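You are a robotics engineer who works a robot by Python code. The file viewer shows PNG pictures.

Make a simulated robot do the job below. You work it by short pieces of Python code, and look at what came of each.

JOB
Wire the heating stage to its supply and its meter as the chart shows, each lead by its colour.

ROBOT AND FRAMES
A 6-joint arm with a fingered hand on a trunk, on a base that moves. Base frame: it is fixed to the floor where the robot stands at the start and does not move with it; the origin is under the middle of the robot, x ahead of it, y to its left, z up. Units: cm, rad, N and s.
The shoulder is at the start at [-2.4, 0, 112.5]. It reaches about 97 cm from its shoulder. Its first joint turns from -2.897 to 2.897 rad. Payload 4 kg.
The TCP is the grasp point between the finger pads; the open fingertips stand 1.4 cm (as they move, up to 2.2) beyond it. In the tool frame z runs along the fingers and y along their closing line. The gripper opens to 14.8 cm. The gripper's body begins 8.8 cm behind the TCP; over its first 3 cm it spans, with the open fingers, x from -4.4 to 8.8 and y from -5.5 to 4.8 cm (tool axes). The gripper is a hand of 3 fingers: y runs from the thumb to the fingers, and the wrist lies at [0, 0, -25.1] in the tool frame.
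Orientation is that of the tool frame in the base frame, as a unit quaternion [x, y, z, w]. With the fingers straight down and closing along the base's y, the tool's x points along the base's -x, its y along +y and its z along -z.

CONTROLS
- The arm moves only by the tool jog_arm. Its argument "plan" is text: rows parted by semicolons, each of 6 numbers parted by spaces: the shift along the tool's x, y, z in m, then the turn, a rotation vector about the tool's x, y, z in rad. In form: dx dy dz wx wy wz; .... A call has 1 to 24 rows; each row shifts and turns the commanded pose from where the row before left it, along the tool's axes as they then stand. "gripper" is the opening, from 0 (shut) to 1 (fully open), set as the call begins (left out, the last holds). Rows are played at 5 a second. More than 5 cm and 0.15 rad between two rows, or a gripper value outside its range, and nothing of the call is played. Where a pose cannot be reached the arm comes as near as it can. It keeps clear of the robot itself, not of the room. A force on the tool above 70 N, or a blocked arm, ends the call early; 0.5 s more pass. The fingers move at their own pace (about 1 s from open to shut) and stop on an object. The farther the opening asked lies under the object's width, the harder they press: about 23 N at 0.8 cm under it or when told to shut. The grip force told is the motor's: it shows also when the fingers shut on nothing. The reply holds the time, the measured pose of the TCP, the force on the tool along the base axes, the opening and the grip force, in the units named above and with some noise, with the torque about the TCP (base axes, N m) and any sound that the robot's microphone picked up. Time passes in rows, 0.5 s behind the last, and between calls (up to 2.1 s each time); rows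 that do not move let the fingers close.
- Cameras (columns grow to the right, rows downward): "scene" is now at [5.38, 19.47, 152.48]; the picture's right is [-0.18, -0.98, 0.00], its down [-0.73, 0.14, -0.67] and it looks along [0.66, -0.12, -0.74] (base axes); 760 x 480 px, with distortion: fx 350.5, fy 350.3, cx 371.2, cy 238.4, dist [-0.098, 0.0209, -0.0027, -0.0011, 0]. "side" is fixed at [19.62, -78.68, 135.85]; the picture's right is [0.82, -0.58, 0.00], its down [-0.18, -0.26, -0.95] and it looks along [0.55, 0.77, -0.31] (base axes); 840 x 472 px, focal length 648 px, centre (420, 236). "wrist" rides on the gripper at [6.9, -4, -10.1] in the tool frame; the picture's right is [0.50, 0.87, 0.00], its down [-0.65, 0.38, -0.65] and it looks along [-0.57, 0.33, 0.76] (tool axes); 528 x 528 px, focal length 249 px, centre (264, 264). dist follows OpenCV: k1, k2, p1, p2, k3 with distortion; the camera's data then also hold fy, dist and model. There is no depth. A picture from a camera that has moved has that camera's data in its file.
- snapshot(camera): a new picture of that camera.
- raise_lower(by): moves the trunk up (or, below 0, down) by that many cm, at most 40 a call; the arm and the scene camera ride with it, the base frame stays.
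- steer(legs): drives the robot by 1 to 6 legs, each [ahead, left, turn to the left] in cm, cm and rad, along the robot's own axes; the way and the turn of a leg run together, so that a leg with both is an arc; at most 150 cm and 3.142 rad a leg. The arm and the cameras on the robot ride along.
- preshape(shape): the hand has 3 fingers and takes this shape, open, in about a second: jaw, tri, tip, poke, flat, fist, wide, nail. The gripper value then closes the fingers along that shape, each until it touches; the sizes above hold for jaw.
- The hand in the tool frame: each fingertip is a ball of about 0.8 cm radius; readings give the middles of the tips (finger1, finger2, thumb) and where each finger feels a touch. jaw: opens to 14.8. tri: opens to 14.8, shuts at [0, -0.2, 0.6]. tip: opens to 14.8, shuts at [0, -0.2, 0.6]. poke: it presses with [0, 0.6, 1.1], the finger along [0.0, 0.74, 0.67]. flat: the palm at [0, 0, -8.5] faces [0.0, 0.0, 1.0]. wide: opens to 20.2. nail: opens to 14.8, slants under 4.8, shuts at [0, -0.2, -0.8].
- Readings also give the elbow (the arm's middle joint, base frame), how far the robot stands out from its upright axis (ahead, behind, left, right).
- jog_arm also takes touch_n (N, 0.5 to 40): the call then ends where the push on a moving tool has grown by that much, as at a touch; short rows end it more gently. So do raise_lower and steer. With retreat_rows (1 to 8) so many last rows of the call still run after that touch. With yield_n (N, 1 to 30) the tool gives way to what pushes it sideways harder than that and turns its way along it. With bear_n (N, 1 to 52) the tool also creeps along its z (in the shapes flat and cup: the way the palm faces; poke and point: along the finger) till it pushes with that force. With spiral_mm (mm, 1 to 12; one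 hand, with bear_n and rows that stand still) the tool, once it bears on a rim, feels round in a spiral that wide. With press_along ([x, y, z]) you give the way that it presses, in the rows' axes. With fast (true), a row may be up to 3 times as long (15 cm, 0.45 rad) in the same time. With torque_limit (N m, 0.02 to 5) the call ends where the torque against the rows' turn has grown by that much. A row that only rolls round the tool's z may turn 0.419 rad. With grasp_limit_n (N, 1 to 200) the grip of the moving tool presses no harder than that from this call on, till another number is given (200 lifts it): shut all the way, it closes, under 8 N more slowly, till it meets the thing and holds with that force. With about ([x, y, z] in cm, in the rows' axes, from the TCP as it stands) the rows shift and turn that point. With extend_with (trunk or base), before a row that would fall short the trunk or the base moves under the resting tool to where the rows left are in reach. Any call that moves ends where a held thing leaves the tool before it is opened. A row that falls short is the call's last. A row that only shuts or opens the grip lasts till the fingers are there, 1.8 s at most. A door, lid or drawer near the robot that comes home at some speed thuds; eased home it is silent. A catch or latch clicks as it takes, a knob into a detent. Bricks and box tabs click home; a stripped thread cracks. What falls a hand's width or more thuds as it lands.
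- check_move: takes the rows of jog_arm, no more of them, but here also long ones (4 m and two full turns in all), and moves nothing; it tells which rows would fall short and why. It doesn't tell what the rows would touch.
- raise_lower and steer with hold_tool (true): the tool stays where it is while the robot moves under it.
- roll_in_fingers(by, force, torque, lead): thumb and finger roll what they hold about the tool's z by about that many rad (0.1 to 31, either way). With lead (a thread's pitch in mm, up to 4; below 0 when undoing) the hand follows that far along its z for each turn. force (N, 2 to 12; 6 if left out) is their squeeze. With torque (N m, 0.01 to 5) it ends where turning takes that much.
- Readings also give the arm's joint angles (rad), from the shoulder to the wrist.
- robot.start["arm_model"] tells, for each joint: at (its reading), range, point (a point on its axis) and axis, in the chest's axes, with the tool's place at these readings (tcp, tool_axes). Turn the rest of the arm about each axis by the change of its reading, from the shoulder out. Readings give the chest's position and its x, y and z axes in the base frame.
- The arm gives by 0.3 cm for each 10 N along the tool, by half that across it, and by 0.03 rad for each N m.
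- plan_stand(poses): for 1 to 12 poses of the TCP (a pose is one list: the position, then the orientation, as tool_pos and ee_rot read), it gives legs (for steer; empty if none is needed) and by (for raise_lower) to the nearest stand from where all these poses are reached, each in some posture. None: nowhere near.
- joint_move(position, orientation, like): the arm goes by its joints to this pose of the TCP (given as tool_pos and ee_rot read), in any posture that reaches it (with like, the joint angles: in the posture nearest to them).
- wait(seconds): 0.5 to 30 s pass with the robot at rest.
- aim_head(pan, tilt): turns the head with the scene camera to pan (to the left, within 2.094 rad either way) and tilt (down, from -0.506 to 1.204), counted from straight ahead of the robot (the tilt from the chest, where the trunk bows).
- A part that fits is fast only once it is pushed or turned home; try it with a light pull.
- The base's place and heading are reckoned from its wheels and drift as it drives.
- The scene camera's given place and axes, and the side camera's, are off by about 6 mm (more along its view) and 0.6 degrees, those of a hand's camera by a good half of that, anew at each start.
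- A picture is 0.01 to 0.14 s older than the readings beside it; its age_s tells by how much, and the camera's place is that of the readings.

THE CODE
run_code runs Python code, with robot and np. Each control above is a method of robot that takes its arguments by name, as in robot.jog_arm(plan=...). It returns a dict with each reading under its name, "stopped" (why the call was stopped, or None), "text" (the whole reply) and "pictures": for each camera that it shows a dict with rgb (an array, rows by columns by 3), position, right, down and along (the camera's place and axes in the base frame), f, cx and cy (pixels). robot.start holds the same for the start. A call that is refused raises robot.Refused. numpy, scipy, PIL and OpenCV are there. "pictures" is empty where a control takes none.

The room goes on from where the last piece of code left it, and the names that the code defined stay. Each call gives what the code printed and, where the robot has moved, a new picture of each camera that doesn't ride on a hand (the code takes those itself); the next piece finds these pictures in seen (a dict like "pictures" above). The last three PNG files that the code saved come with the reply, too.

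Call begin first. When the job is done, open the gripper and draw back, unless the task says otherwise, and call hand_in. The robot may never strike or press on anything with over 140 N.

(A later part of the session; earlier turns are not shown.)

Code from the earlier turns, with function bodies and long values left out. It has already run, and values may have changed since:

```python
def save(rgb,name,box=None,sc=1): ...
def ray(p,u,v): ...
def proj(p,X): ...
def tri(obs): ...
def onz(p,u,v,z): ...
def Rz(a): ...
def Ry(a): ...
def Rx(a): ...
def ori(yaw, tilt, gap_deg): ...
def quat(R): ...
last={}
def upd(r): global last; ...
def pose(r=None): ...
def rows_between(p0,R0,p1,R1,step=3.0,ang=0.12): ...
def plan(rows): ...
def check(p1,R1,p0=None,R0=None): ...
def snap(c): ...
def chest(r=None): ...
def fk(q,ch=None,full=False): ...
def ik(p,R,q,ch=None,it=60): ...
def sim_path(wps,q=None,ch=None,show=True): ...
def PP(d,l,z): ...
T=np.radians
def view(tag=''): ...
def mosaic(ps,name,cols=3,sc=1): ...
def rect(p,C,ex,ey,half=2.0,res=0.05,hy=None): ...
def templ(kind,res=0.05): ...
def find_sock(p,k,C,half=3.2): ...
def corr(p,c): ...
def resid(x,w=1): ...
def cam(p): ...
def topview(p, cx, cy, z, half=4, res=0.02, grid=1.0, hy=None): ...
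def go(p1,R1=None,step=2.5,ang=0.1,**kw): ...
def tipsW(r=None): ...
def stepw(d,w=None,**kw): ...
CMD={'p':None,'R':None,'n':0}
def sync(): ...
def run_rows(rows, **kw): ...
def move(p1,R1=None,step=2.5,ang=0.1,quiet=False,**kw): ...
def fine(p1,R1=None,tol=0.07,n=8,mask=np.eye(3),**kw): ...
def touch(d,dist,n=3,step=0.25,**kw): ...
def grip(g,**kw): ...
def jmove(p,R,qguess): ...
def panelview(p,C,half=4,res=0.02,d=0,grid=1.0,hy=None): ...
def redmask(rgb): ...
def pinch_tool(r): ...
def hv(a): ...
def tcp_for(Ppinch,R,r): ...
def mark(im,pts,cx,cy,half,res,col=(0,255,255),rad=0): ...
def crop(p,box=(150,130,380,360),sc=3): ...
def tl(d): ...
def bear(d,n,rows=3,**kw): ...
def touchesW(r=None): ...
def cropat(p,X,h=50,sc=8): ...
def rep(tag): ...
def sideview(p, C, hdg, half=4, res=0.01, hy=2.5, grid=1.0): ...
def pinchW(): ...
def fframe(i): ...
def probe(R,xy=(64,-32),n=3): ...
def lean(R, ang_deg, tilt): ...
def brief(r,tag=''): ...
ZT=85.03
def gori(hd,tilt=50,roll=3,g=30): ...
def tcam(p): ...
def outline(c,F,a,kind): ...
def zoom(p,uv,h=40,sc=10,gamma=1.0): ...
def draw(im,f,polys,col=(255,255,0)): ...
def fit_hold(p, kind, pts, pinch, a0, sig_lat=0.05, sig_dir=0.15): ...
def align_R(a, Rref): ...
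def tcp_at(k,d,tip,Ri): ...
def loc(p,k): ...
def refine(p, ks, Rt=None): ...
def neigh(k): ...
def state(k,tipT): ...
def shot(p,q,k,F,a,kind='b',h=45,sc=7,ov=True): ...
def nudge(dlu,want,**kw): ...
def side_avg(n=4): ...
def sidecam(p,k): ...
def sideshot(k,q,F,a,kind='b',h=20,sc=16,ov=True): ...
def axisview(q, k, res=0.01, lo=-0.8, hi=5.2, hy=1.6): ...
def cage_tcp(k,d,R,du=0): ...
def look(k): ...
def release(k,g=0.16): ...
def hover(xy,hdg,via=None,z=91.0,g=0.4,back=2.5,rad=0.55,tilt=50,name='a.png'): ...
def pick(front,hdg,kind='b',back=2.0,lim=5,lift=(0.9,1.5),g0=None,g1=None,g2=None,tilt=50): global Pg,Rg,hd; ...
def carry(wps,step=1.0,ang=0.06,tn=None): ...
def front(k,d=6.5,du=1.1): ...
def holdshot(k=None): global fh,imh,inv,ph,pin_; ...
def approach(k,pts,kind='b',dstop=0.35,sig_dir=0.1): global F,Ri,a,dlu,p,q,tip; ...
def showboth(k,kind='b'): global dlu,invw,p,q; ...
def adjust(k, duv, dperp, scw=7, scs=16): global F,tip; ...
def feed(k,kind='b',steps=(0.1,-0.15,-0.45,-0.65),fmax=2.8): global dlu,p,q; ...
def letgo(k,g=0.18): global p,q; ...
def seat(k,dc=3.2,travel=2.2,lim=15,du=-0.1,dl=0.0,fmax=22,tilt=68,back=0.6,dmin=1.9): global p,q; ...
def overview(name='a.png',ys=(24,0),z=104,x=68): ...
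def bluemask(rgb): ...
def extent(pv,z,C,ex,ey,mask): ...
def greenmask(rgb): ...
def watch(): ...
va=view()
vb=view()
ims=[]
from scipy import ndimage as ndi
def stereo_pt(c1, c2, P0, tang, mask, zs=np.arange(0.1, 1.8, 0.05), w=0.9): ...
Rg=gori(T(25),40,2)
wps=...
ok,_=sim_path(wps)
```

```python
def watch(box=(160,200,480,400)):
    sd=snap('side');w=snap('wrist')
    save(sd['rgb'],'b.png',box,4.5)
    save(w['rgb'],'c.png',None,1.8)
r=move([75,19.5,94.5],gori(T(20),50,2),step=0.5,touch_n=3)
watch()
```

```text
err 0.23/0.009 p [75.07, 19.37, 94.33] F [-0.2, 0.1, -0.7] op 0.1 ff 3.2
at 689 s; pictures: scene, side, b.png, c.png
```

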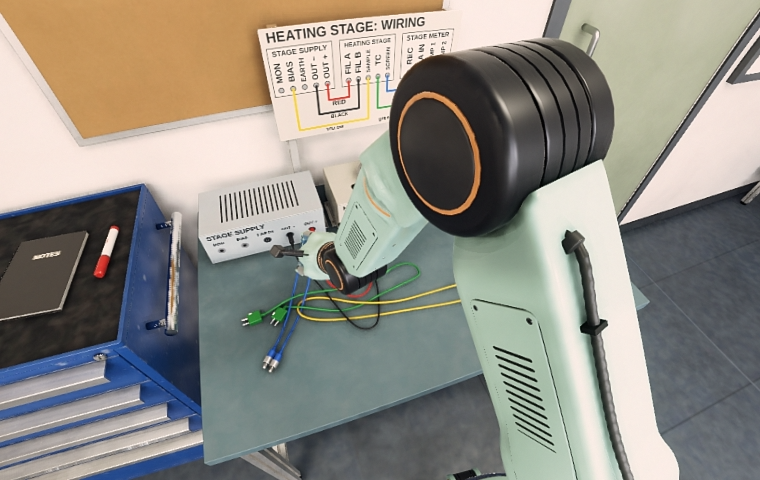

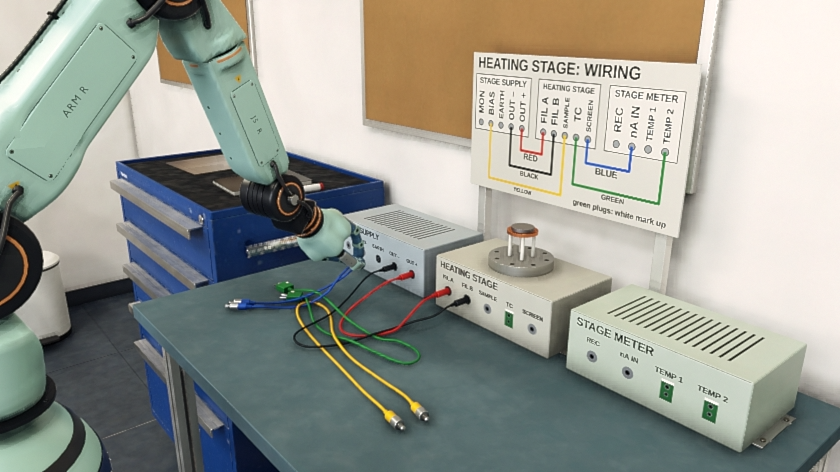

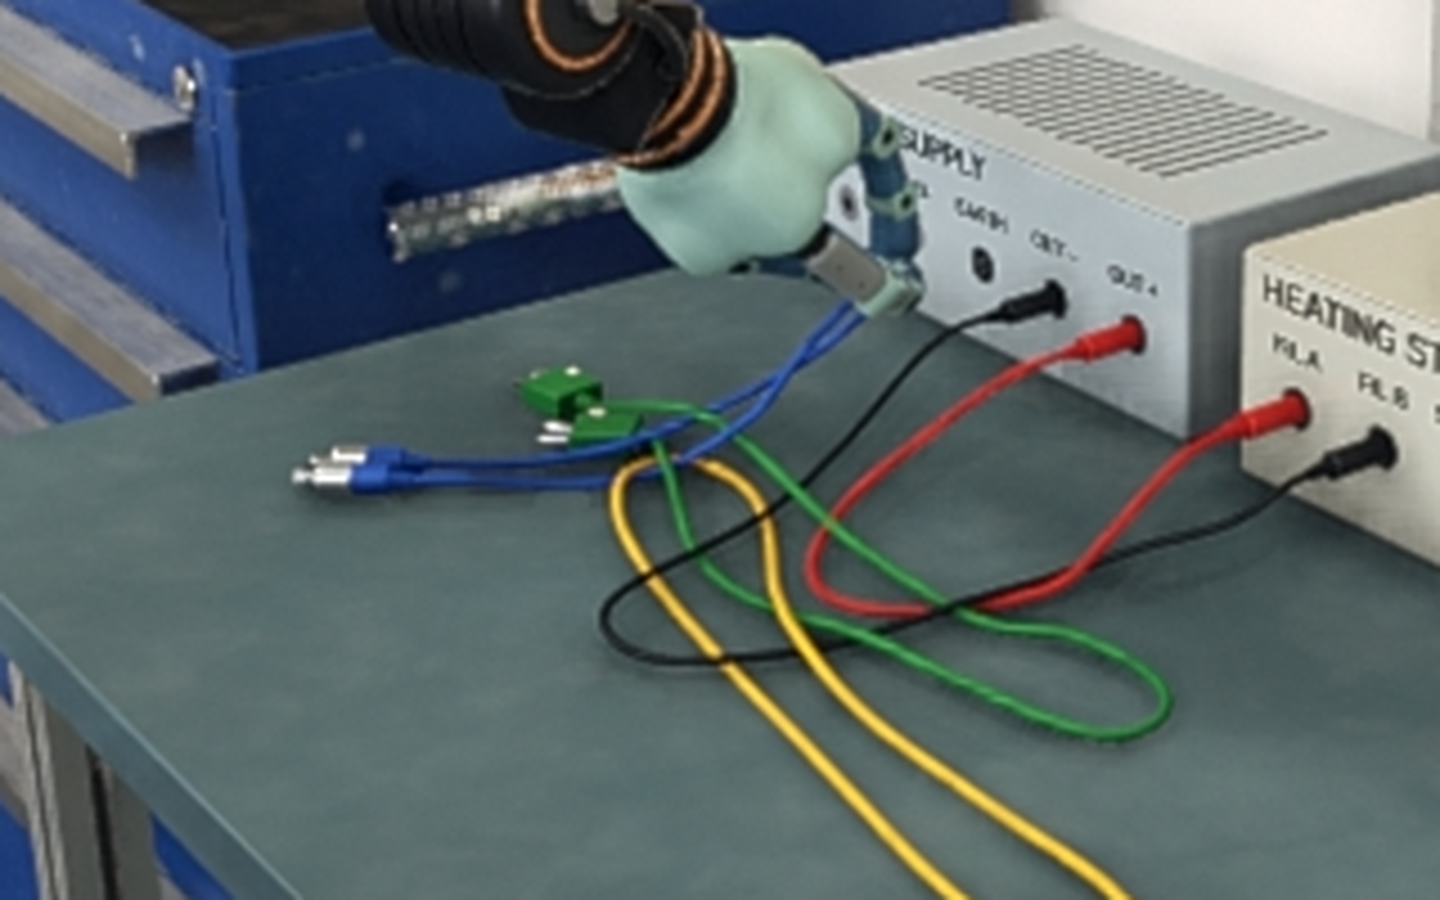

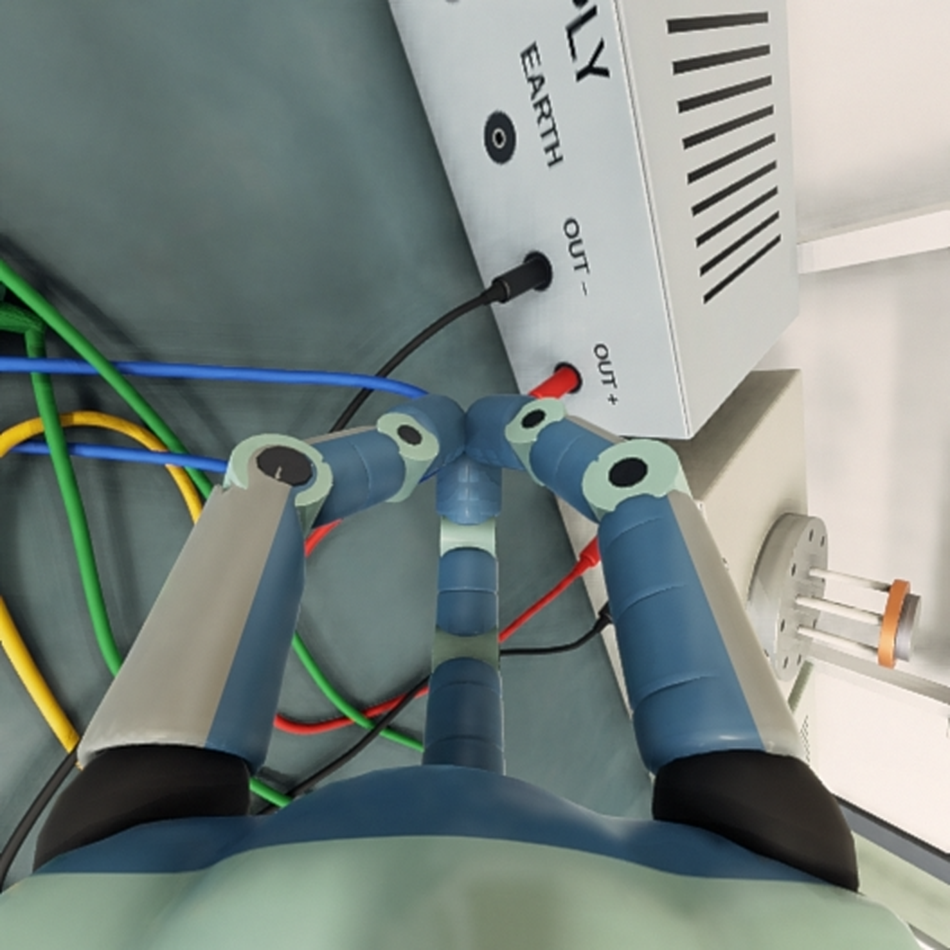

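```python
r=move([78,20,102.5],gori(T(20),55,2),step=0.5,touch_n=3)
watch((200,180,480,380))
sc=snap('scene');save(sc['rgb'],'c.png',(200,230,450,400),5)
```

```text
err 0.03/0.008 p [78.03, 19.99, 102.5] F [0.3, -0.7, -0.7] op 0.1 ff 3.8
at 693 s; pictures: scene, side, b.png, c.png
```

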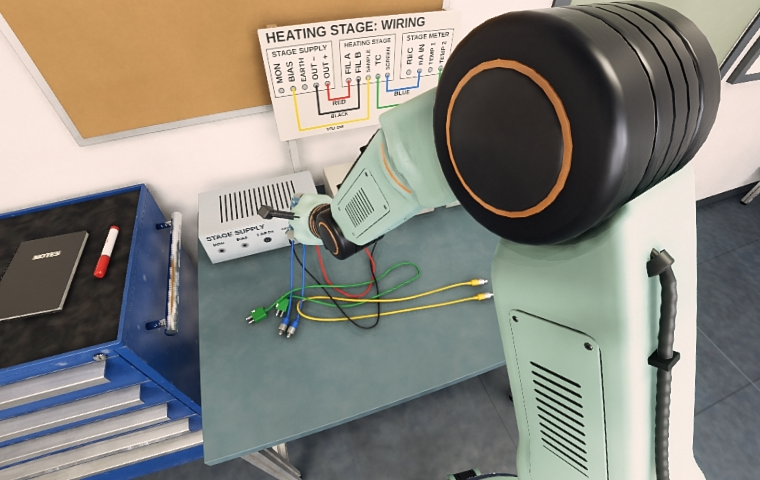

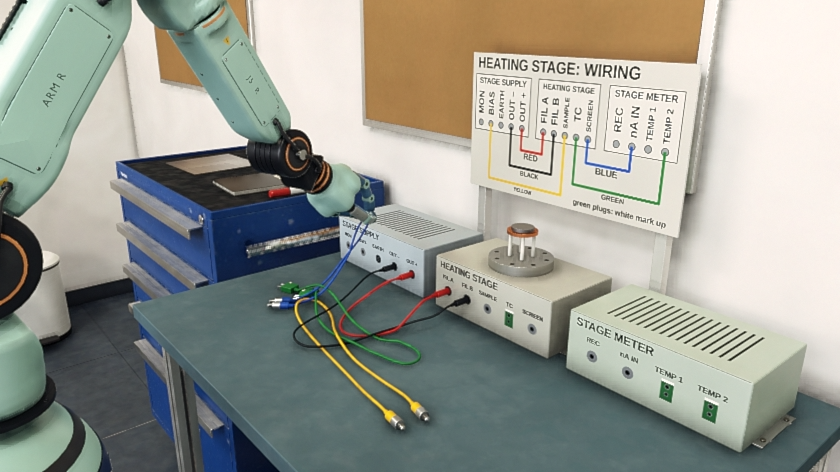

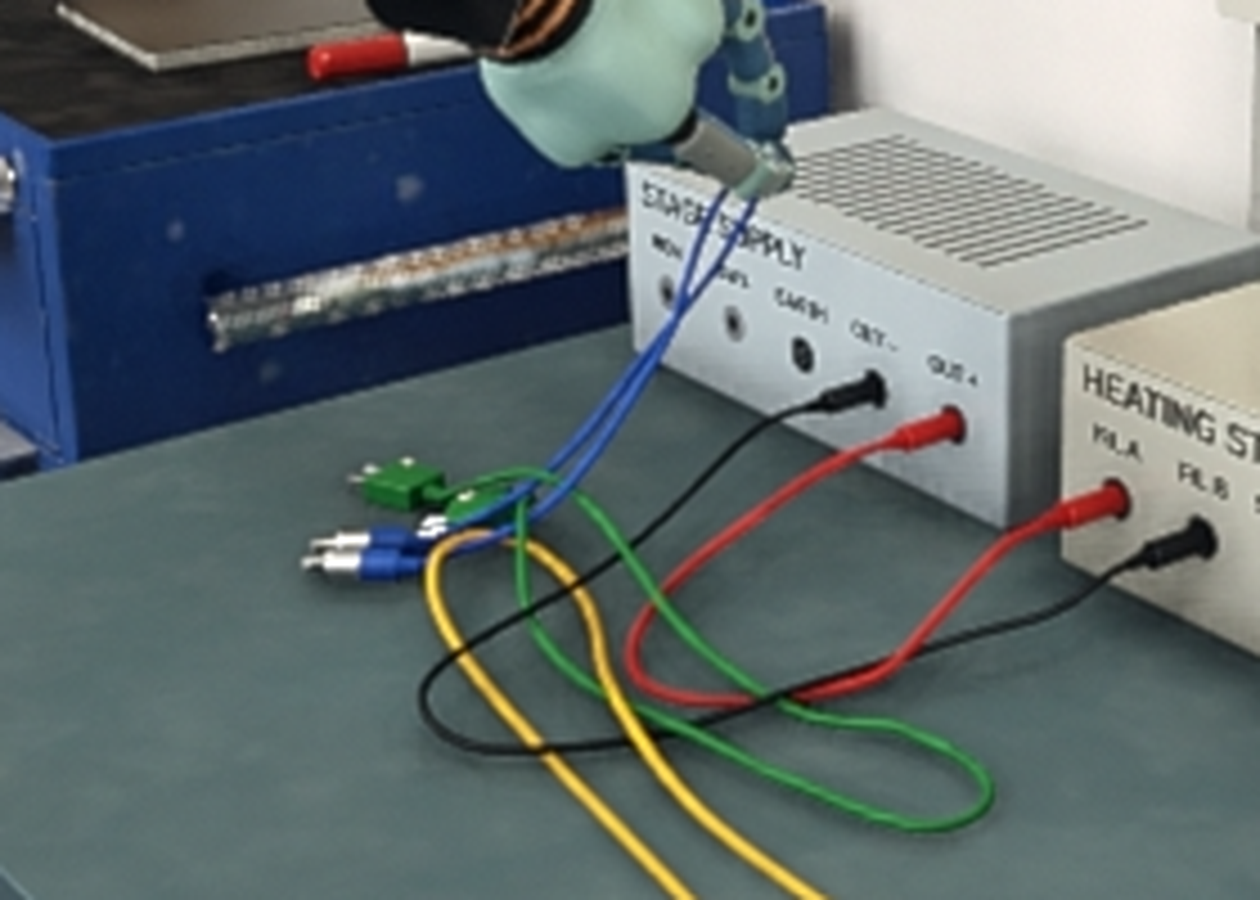

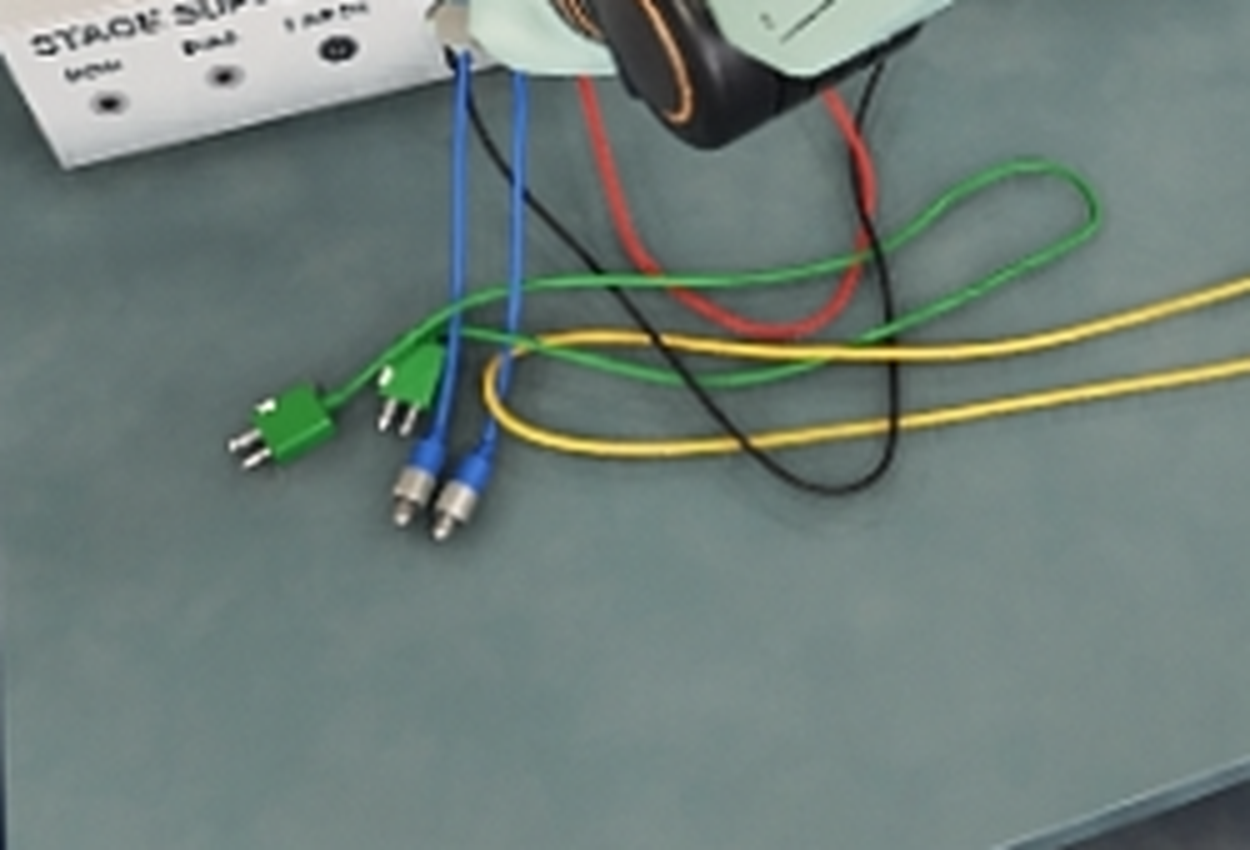

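```python
r=move([79,20,110.5],gori(T(20),60,2),step=0.4,touch_n=3)
watch((200,180,480,380))
sc=snap('scene');save(sc['rgb'],'c.png',(200,210,450,380),5)
```

```text
err 0.31/0.005 p [79.24, 19.8, 110.54] F [0.0, 0.0, -0.5] op 0.1 ff 3.7
at 698 s; pictures: scene, side, b.png, c.png
```

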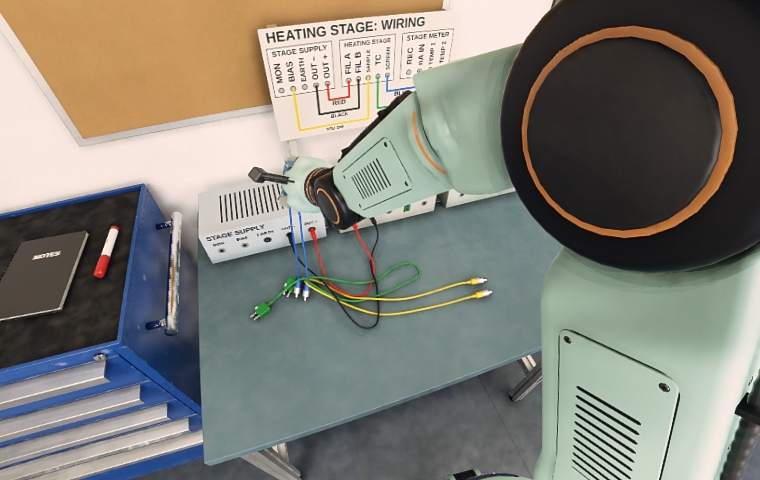

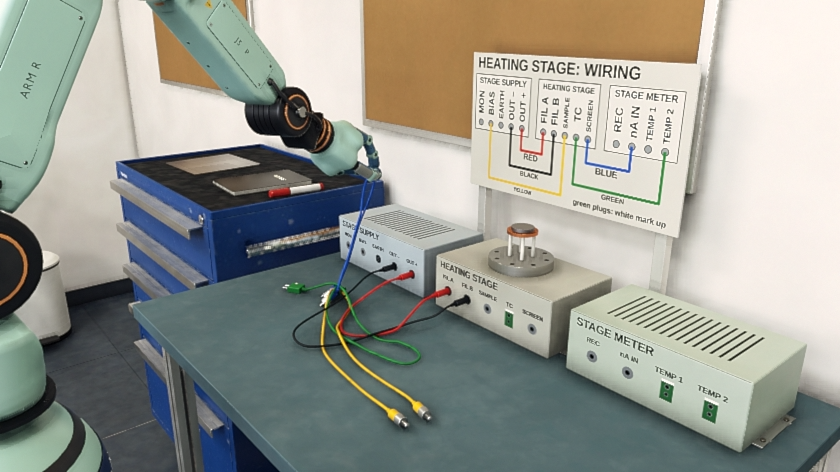

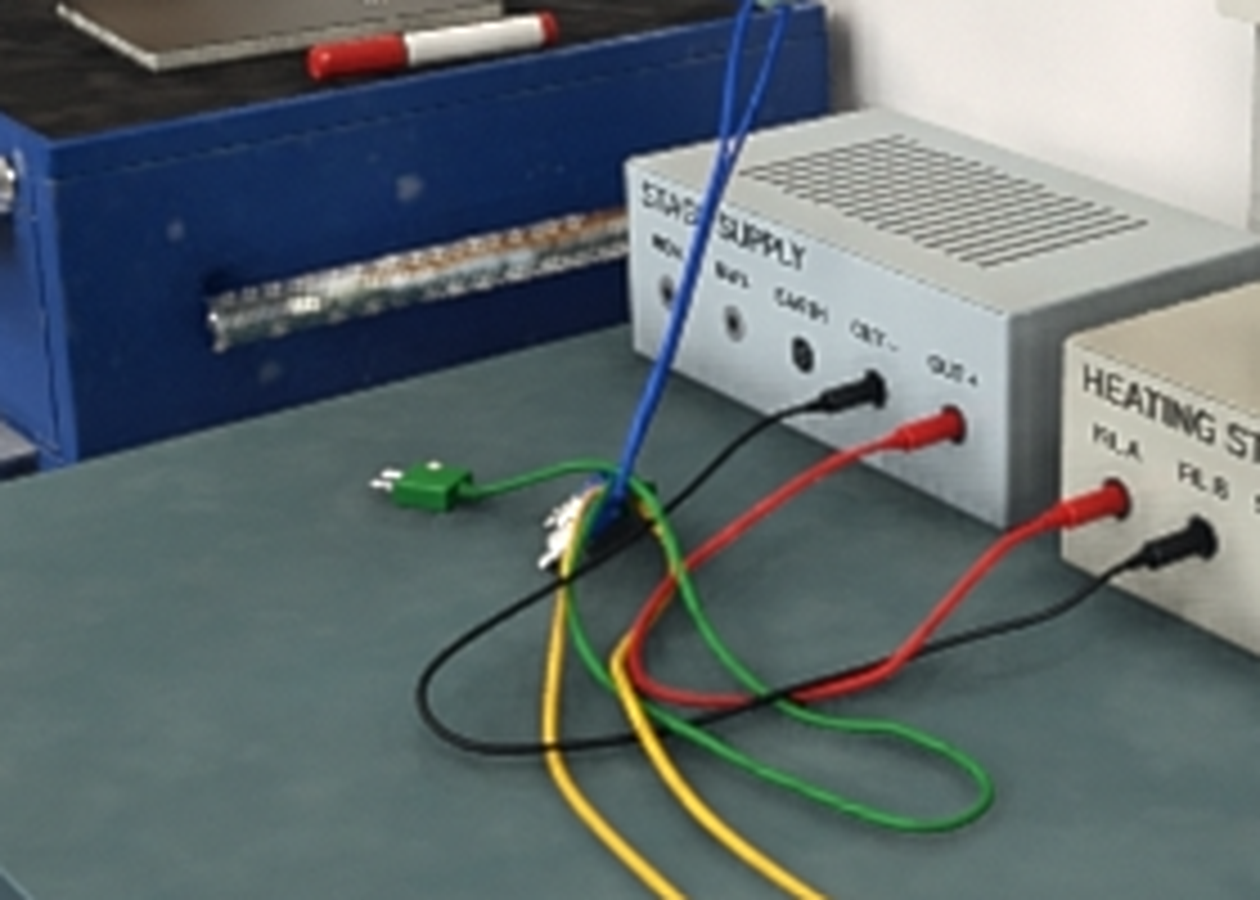

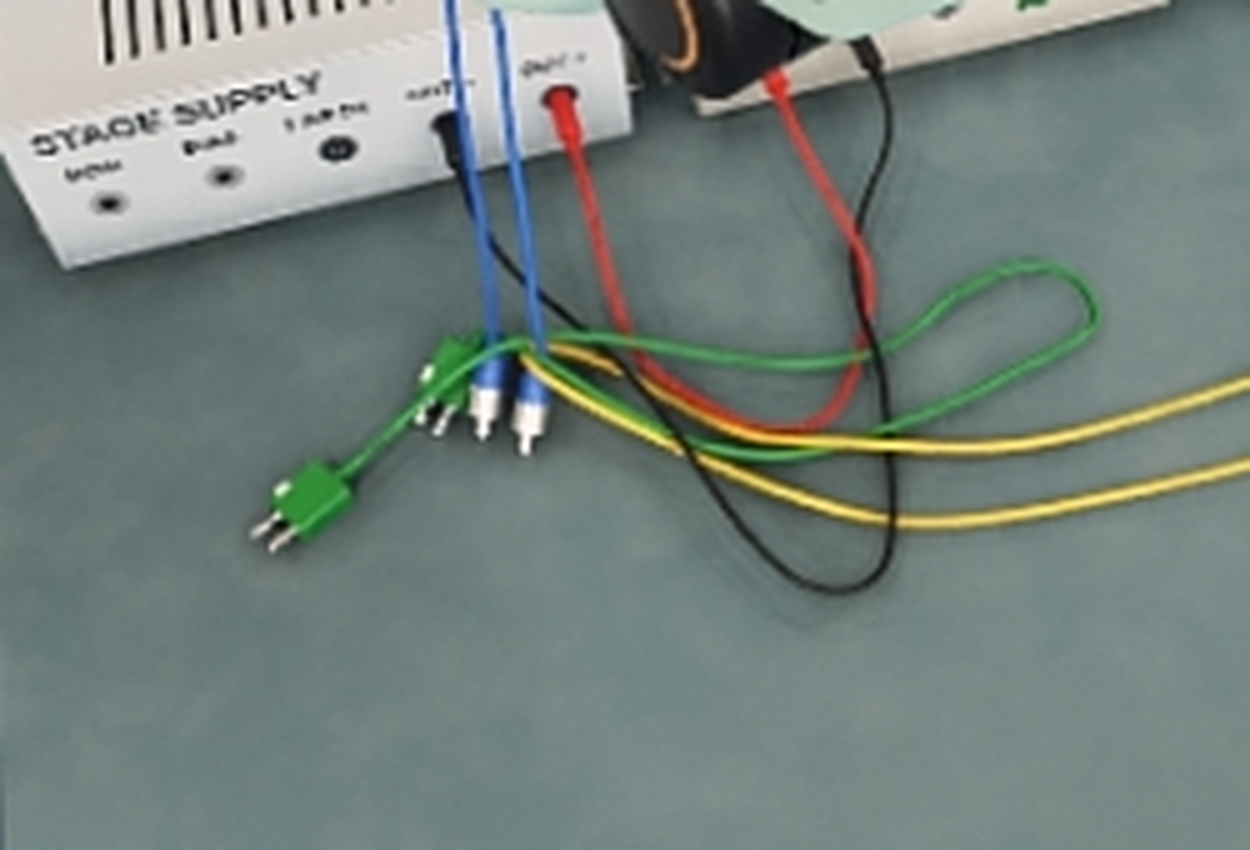

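```python
r=move([75,20,117.5],gori(T(20),62,2),step=0.4,touch_n=3)
watch((220,180,480,380))
sc=snap('scene');save(sc['rgb'],'c.png',(200,210,450,380),5)
```

```text
err 0.07/0.004 p [74.94, 20.04, 117.51] F [-0.4, -0.2, -0.4] op 0.1 ff 3.4
at 704 s; pictures: scene, side, b.png, c.png
```

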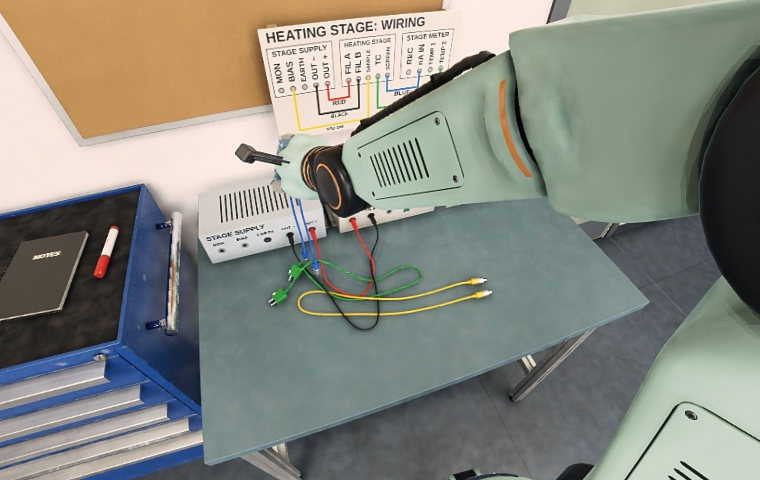

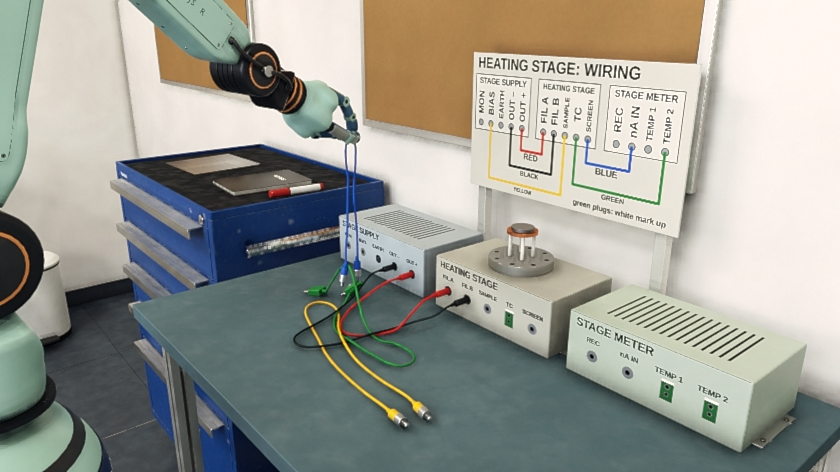

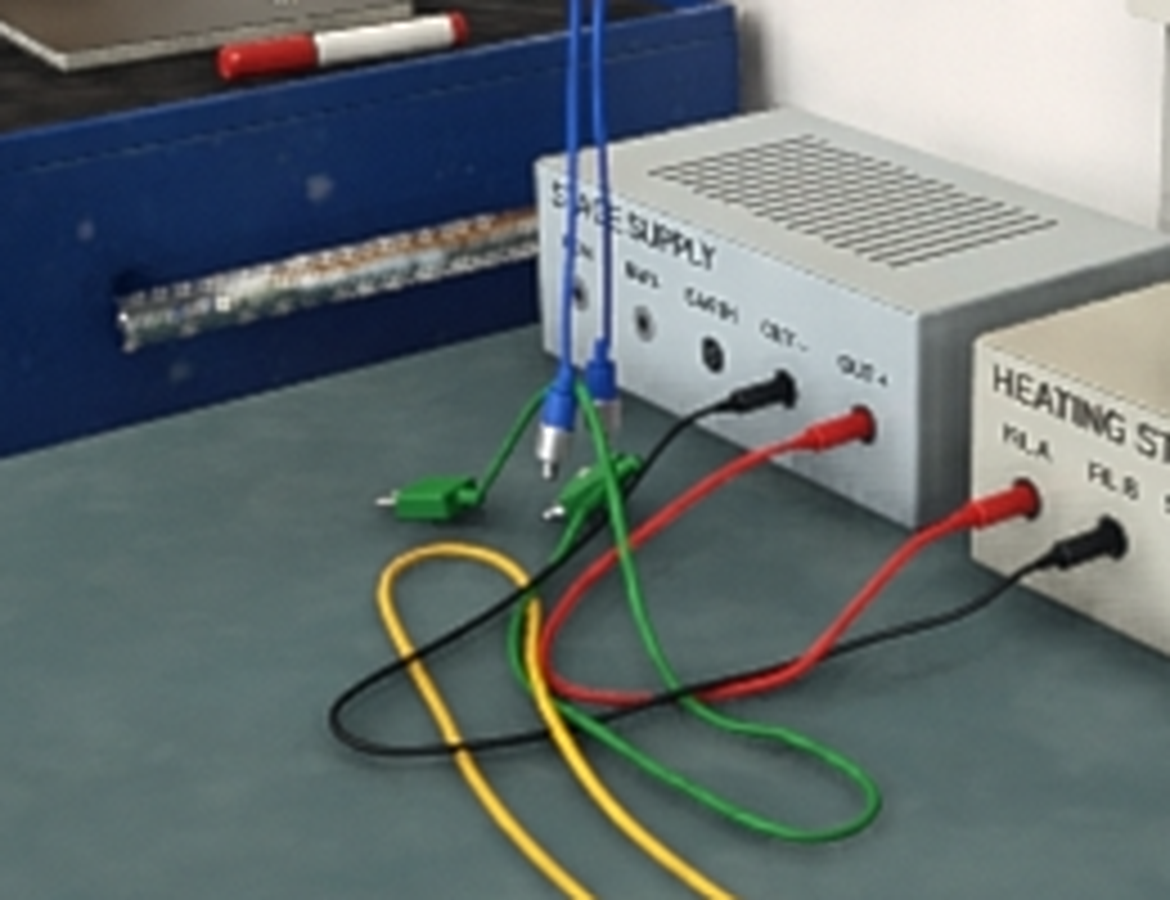

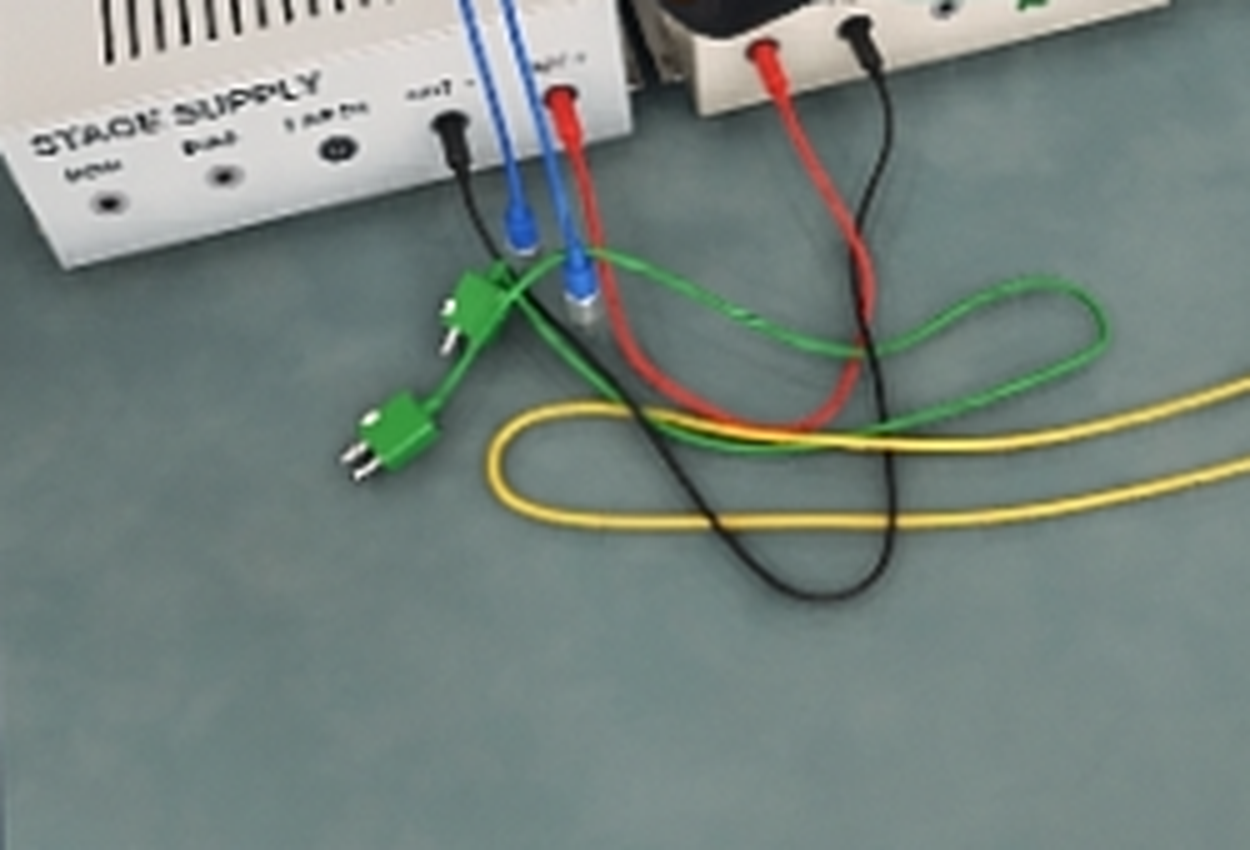

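```python
r=move([68,20,118.5],gori(T(15),70,2),step=0.5,touch_n=3)
watch((220,180,480,380))
sc=snap('scene');save(sc['rgb'],'c.png',(200,210,450,380),5)
print(last['joint angles'])
```

```text
err 0.14/0.005 p [67.96, 19.93, 118.38] F [0.2, 0.2, -0.7] op 0.1 ff 4.0  
[-0.49, -0.096, 0.0, 2.375, 0.456, -0.529, 0.693]
at 711 s; pictures: scene, side, b.png, c.png
```

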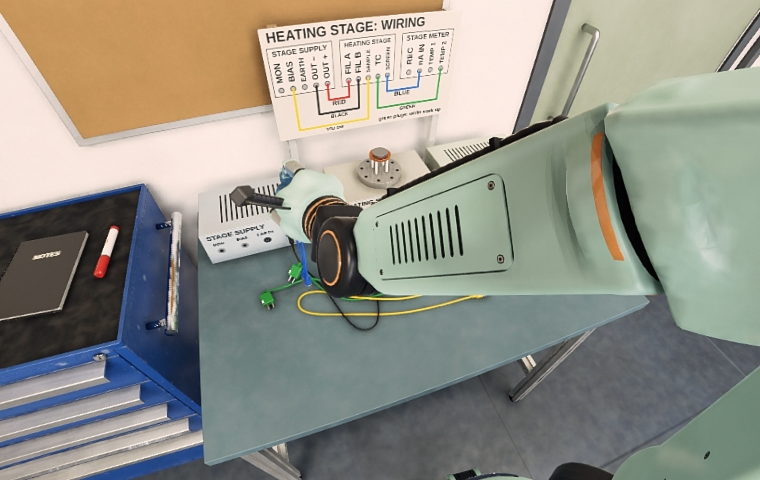

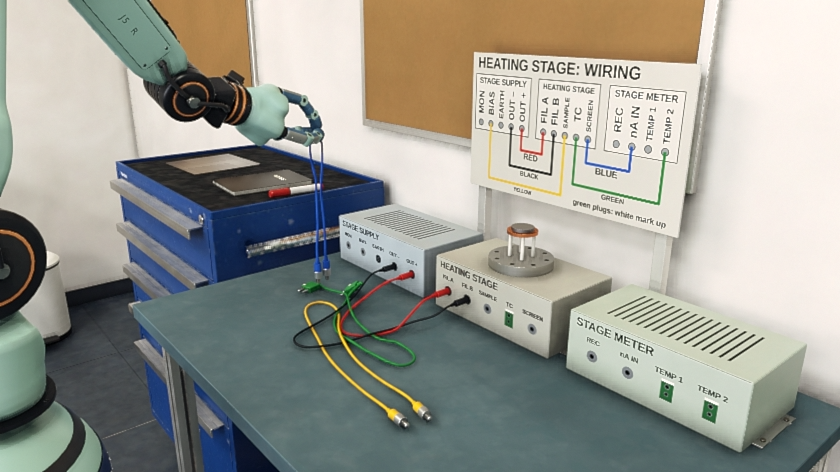

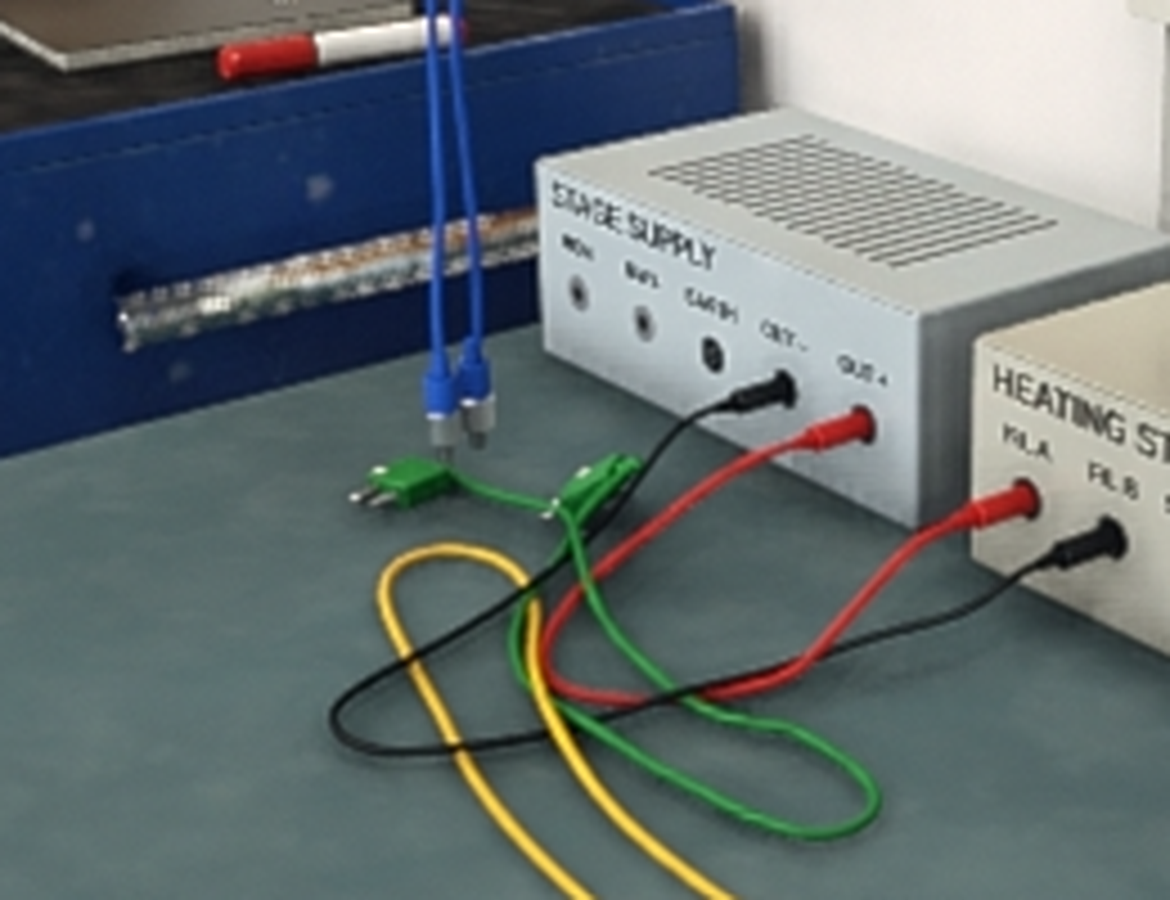

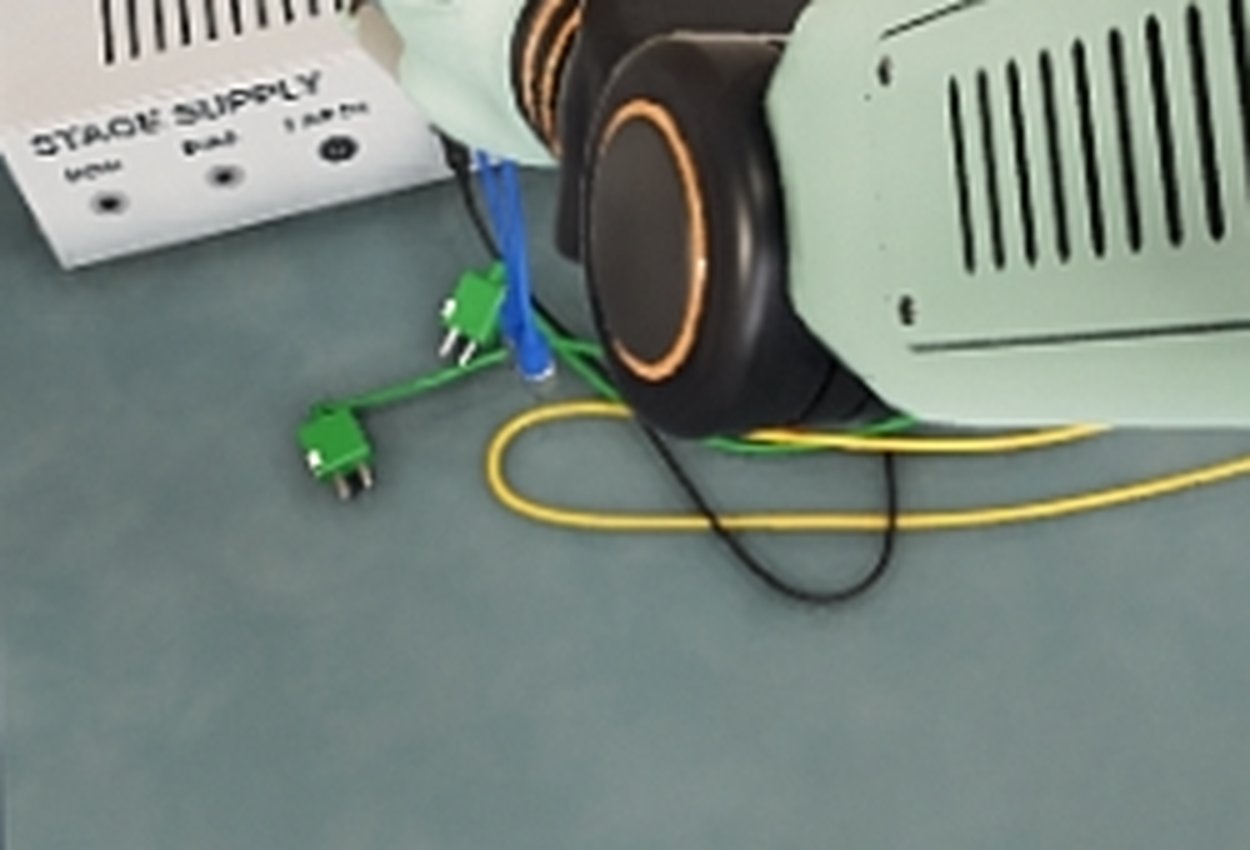

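```python
wps=[(np.array([69,5,119.]),gori(T(15),70,2)),(np.array([73,-15,119.]),gori(T(25),68,2)),(np.array([77,-27,116.]),gori(T(35),65,2))]
carry(wps,step=0.8,ang=0.04)
upd(robot.wait(seconds=3))
sd=snap('side');sc=snap('scene');w=view()
save(sd['rgb'],'b.png',(380,120,740,440),3.5);save(w['rgb'],'a.png',None,1.8)
```

```text
-> [ 69.   5. 119.] q [ 0.053 -0.175  2.428 -0.632 -0.54   1.537] min|j6| 0.48 margin 0.13 jump 0.12 e 0.0000
  -> [ 73. -15. 119.] q [ 0.666  0.163  1.997 -1.538 -1.035  2.061] min|j6| 0.57 margin 0.15 jump 0.12 e 0.0000
  -> [ 77. -27. 116.] q [ 0.806  0.549  1.441 -1.811 -1.292  2.217] min|j6| 1.06 margin 0.62 jump 0.07 e 0.0000
err 0.01/0.008 p [69.01, 4.99, 119.0] F [-0.1, 0.2, -0.2] op 0.1 ff 3.1  
err 0.12/0.011 p [72.95, -15.11, 118.99] F [-0.4, 0.2, -0.6] op 0.1 ff 3.2  
err 0.06/0.006 p [76.94, -27.01, 116.0] F [0.3, -0.1, -0.3] op 0.1 ff 3.8
at 731 s; pictures: scene, side, b.png, a.png
```

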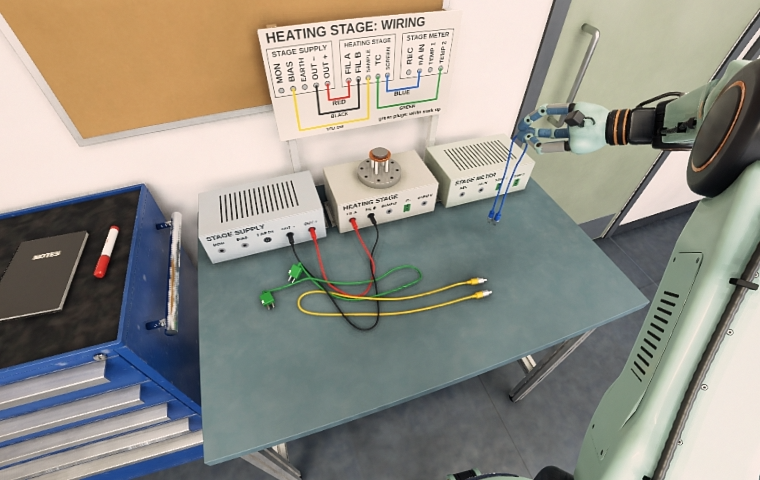

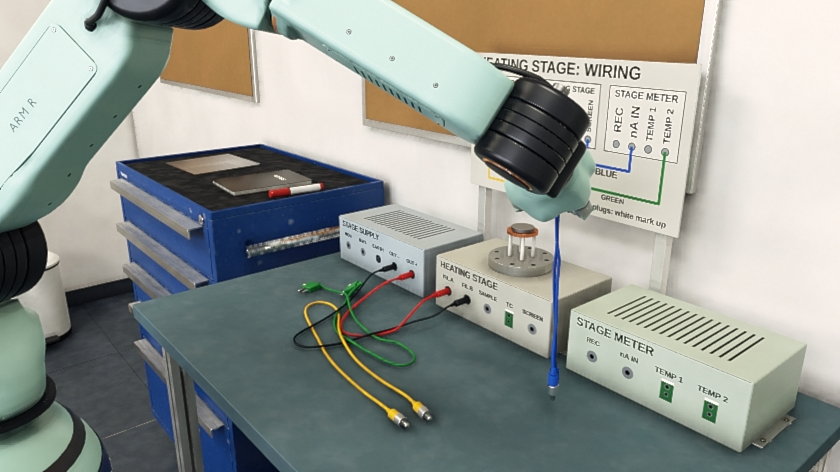

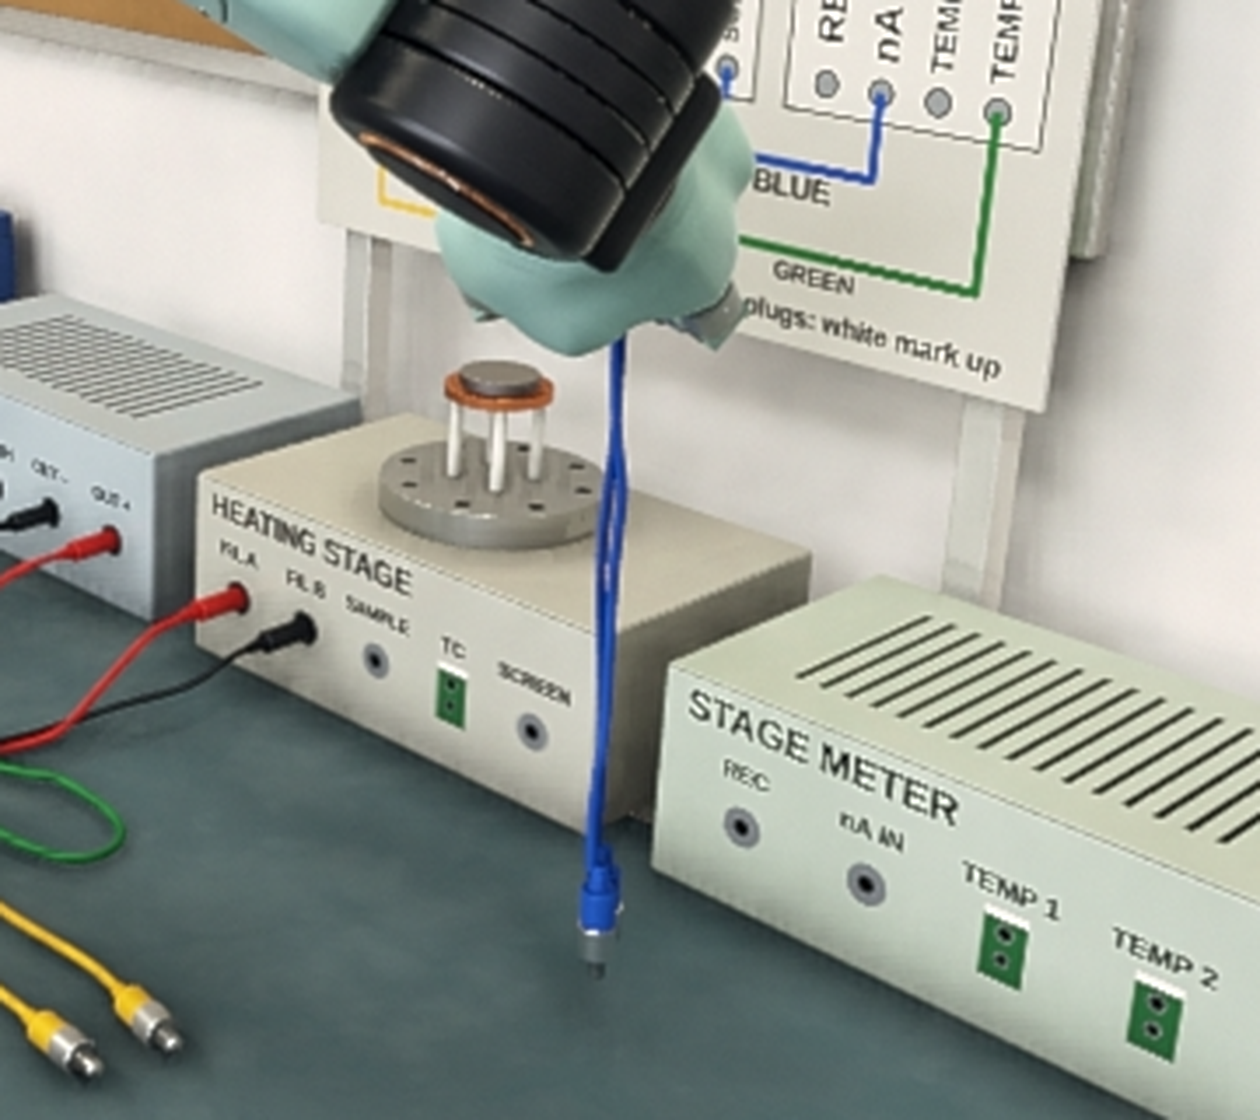

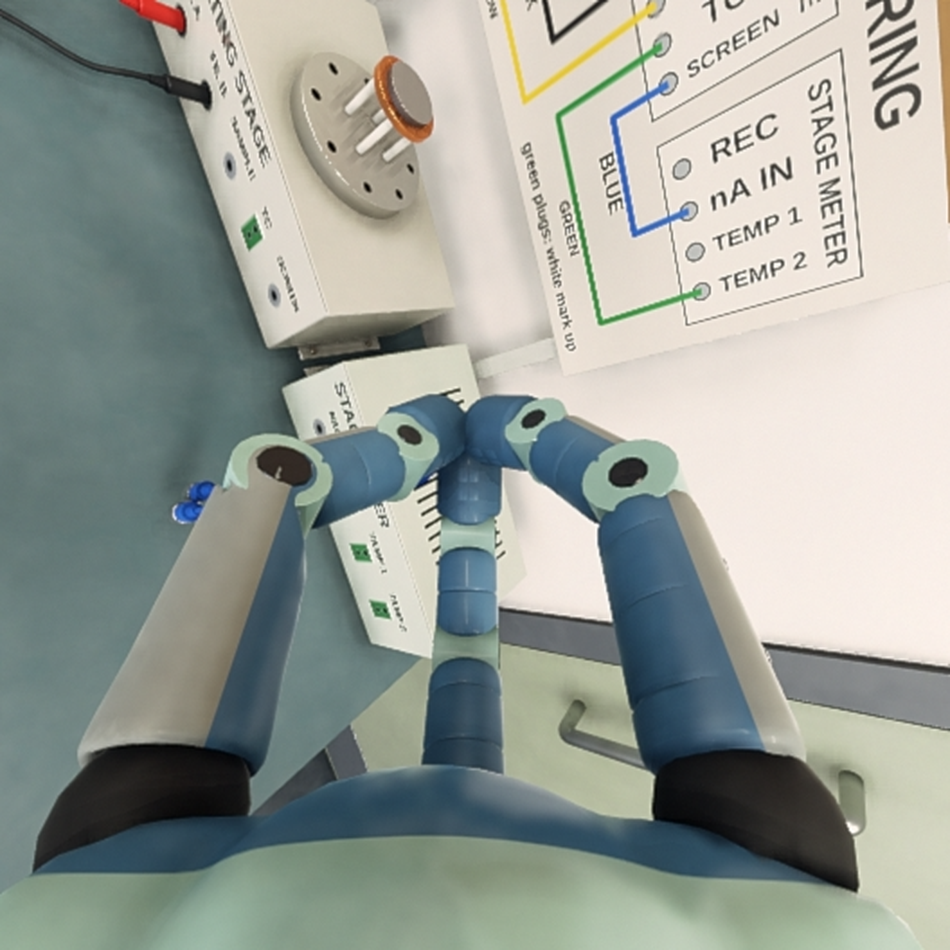

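```python
wps=[(np.array([79,-33,114.5]),gori(T(60),62,2)),(np.array([78,-32.8,112.8]),gori(T(60),62,2)),(np.array([73.5,-31.8,111.3]),gori(T(60),60,2)),(np.array([68,-30.6,107]),gori(T(60),58,2)),(np.array([59,-28.7,97]),gori(T(55),55,2)),(np.array([55,-27.8,88.3]),gori(T(50),50,2))]
ok,_=sim_path(wps)
if ok:
    move(*wps[0],step=0.6,ang=0.03);upd(robot.wait(seconds=4))
    for P,Rr in wps[1:4]: move(P,Rr,step=0.5)
    sd=snap('side');sc=snap('scene')
    save(sd['rgb'],'b.png',(380,200,740,470),3.5);save(sc['rgb'],'c.png',(400,140,650,340),5)
```

```text
-> [ 79.  -33.  114.5] q [ 0.826  1.131  0.338 -1.992 -1.859  2.51 ] min|j6| 1.35 margin 0.15 jump 0.35 e 0.0745
  -> [ 78.  -32.8 112.8] q [ 0.832  1.224  0.188 -1.968 -1.883  2.567] min|j6| 1.86 margin 0.12 jump 0.15 e 0.0532
  -> [ 73.5 -31.8 111.3] q [ 0.864  1.511 -0.401 -1.882 -2.018  2.849] min|j6| 1.92 margin -0.44 jump 0.19 e 0.0000
  -> [ 68.  -30.6 107. ] q [ 0.905  1.732 -0.765 -1.831 -2.103  2.975] min|j6| 2.04 margin -0.80 jump 0.09 e 0.0000
  -> [ 59.  -28.7  97. ] q [ 0.994  2.098 -1.217 -1.824 -2.145  3.055] min|j6| 2.11 margin -1.25 jump 0.06 e 0.0000
  -> [ 55.  -27.8  88.3] q [ 1.022  2.321 -1.389 -1.965 -2.118  2.975] min|j6| 2.12 margin -1.42 jump 0.03 e 0.0000
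at 731 s; pictures: none, as the robot has not moved
```

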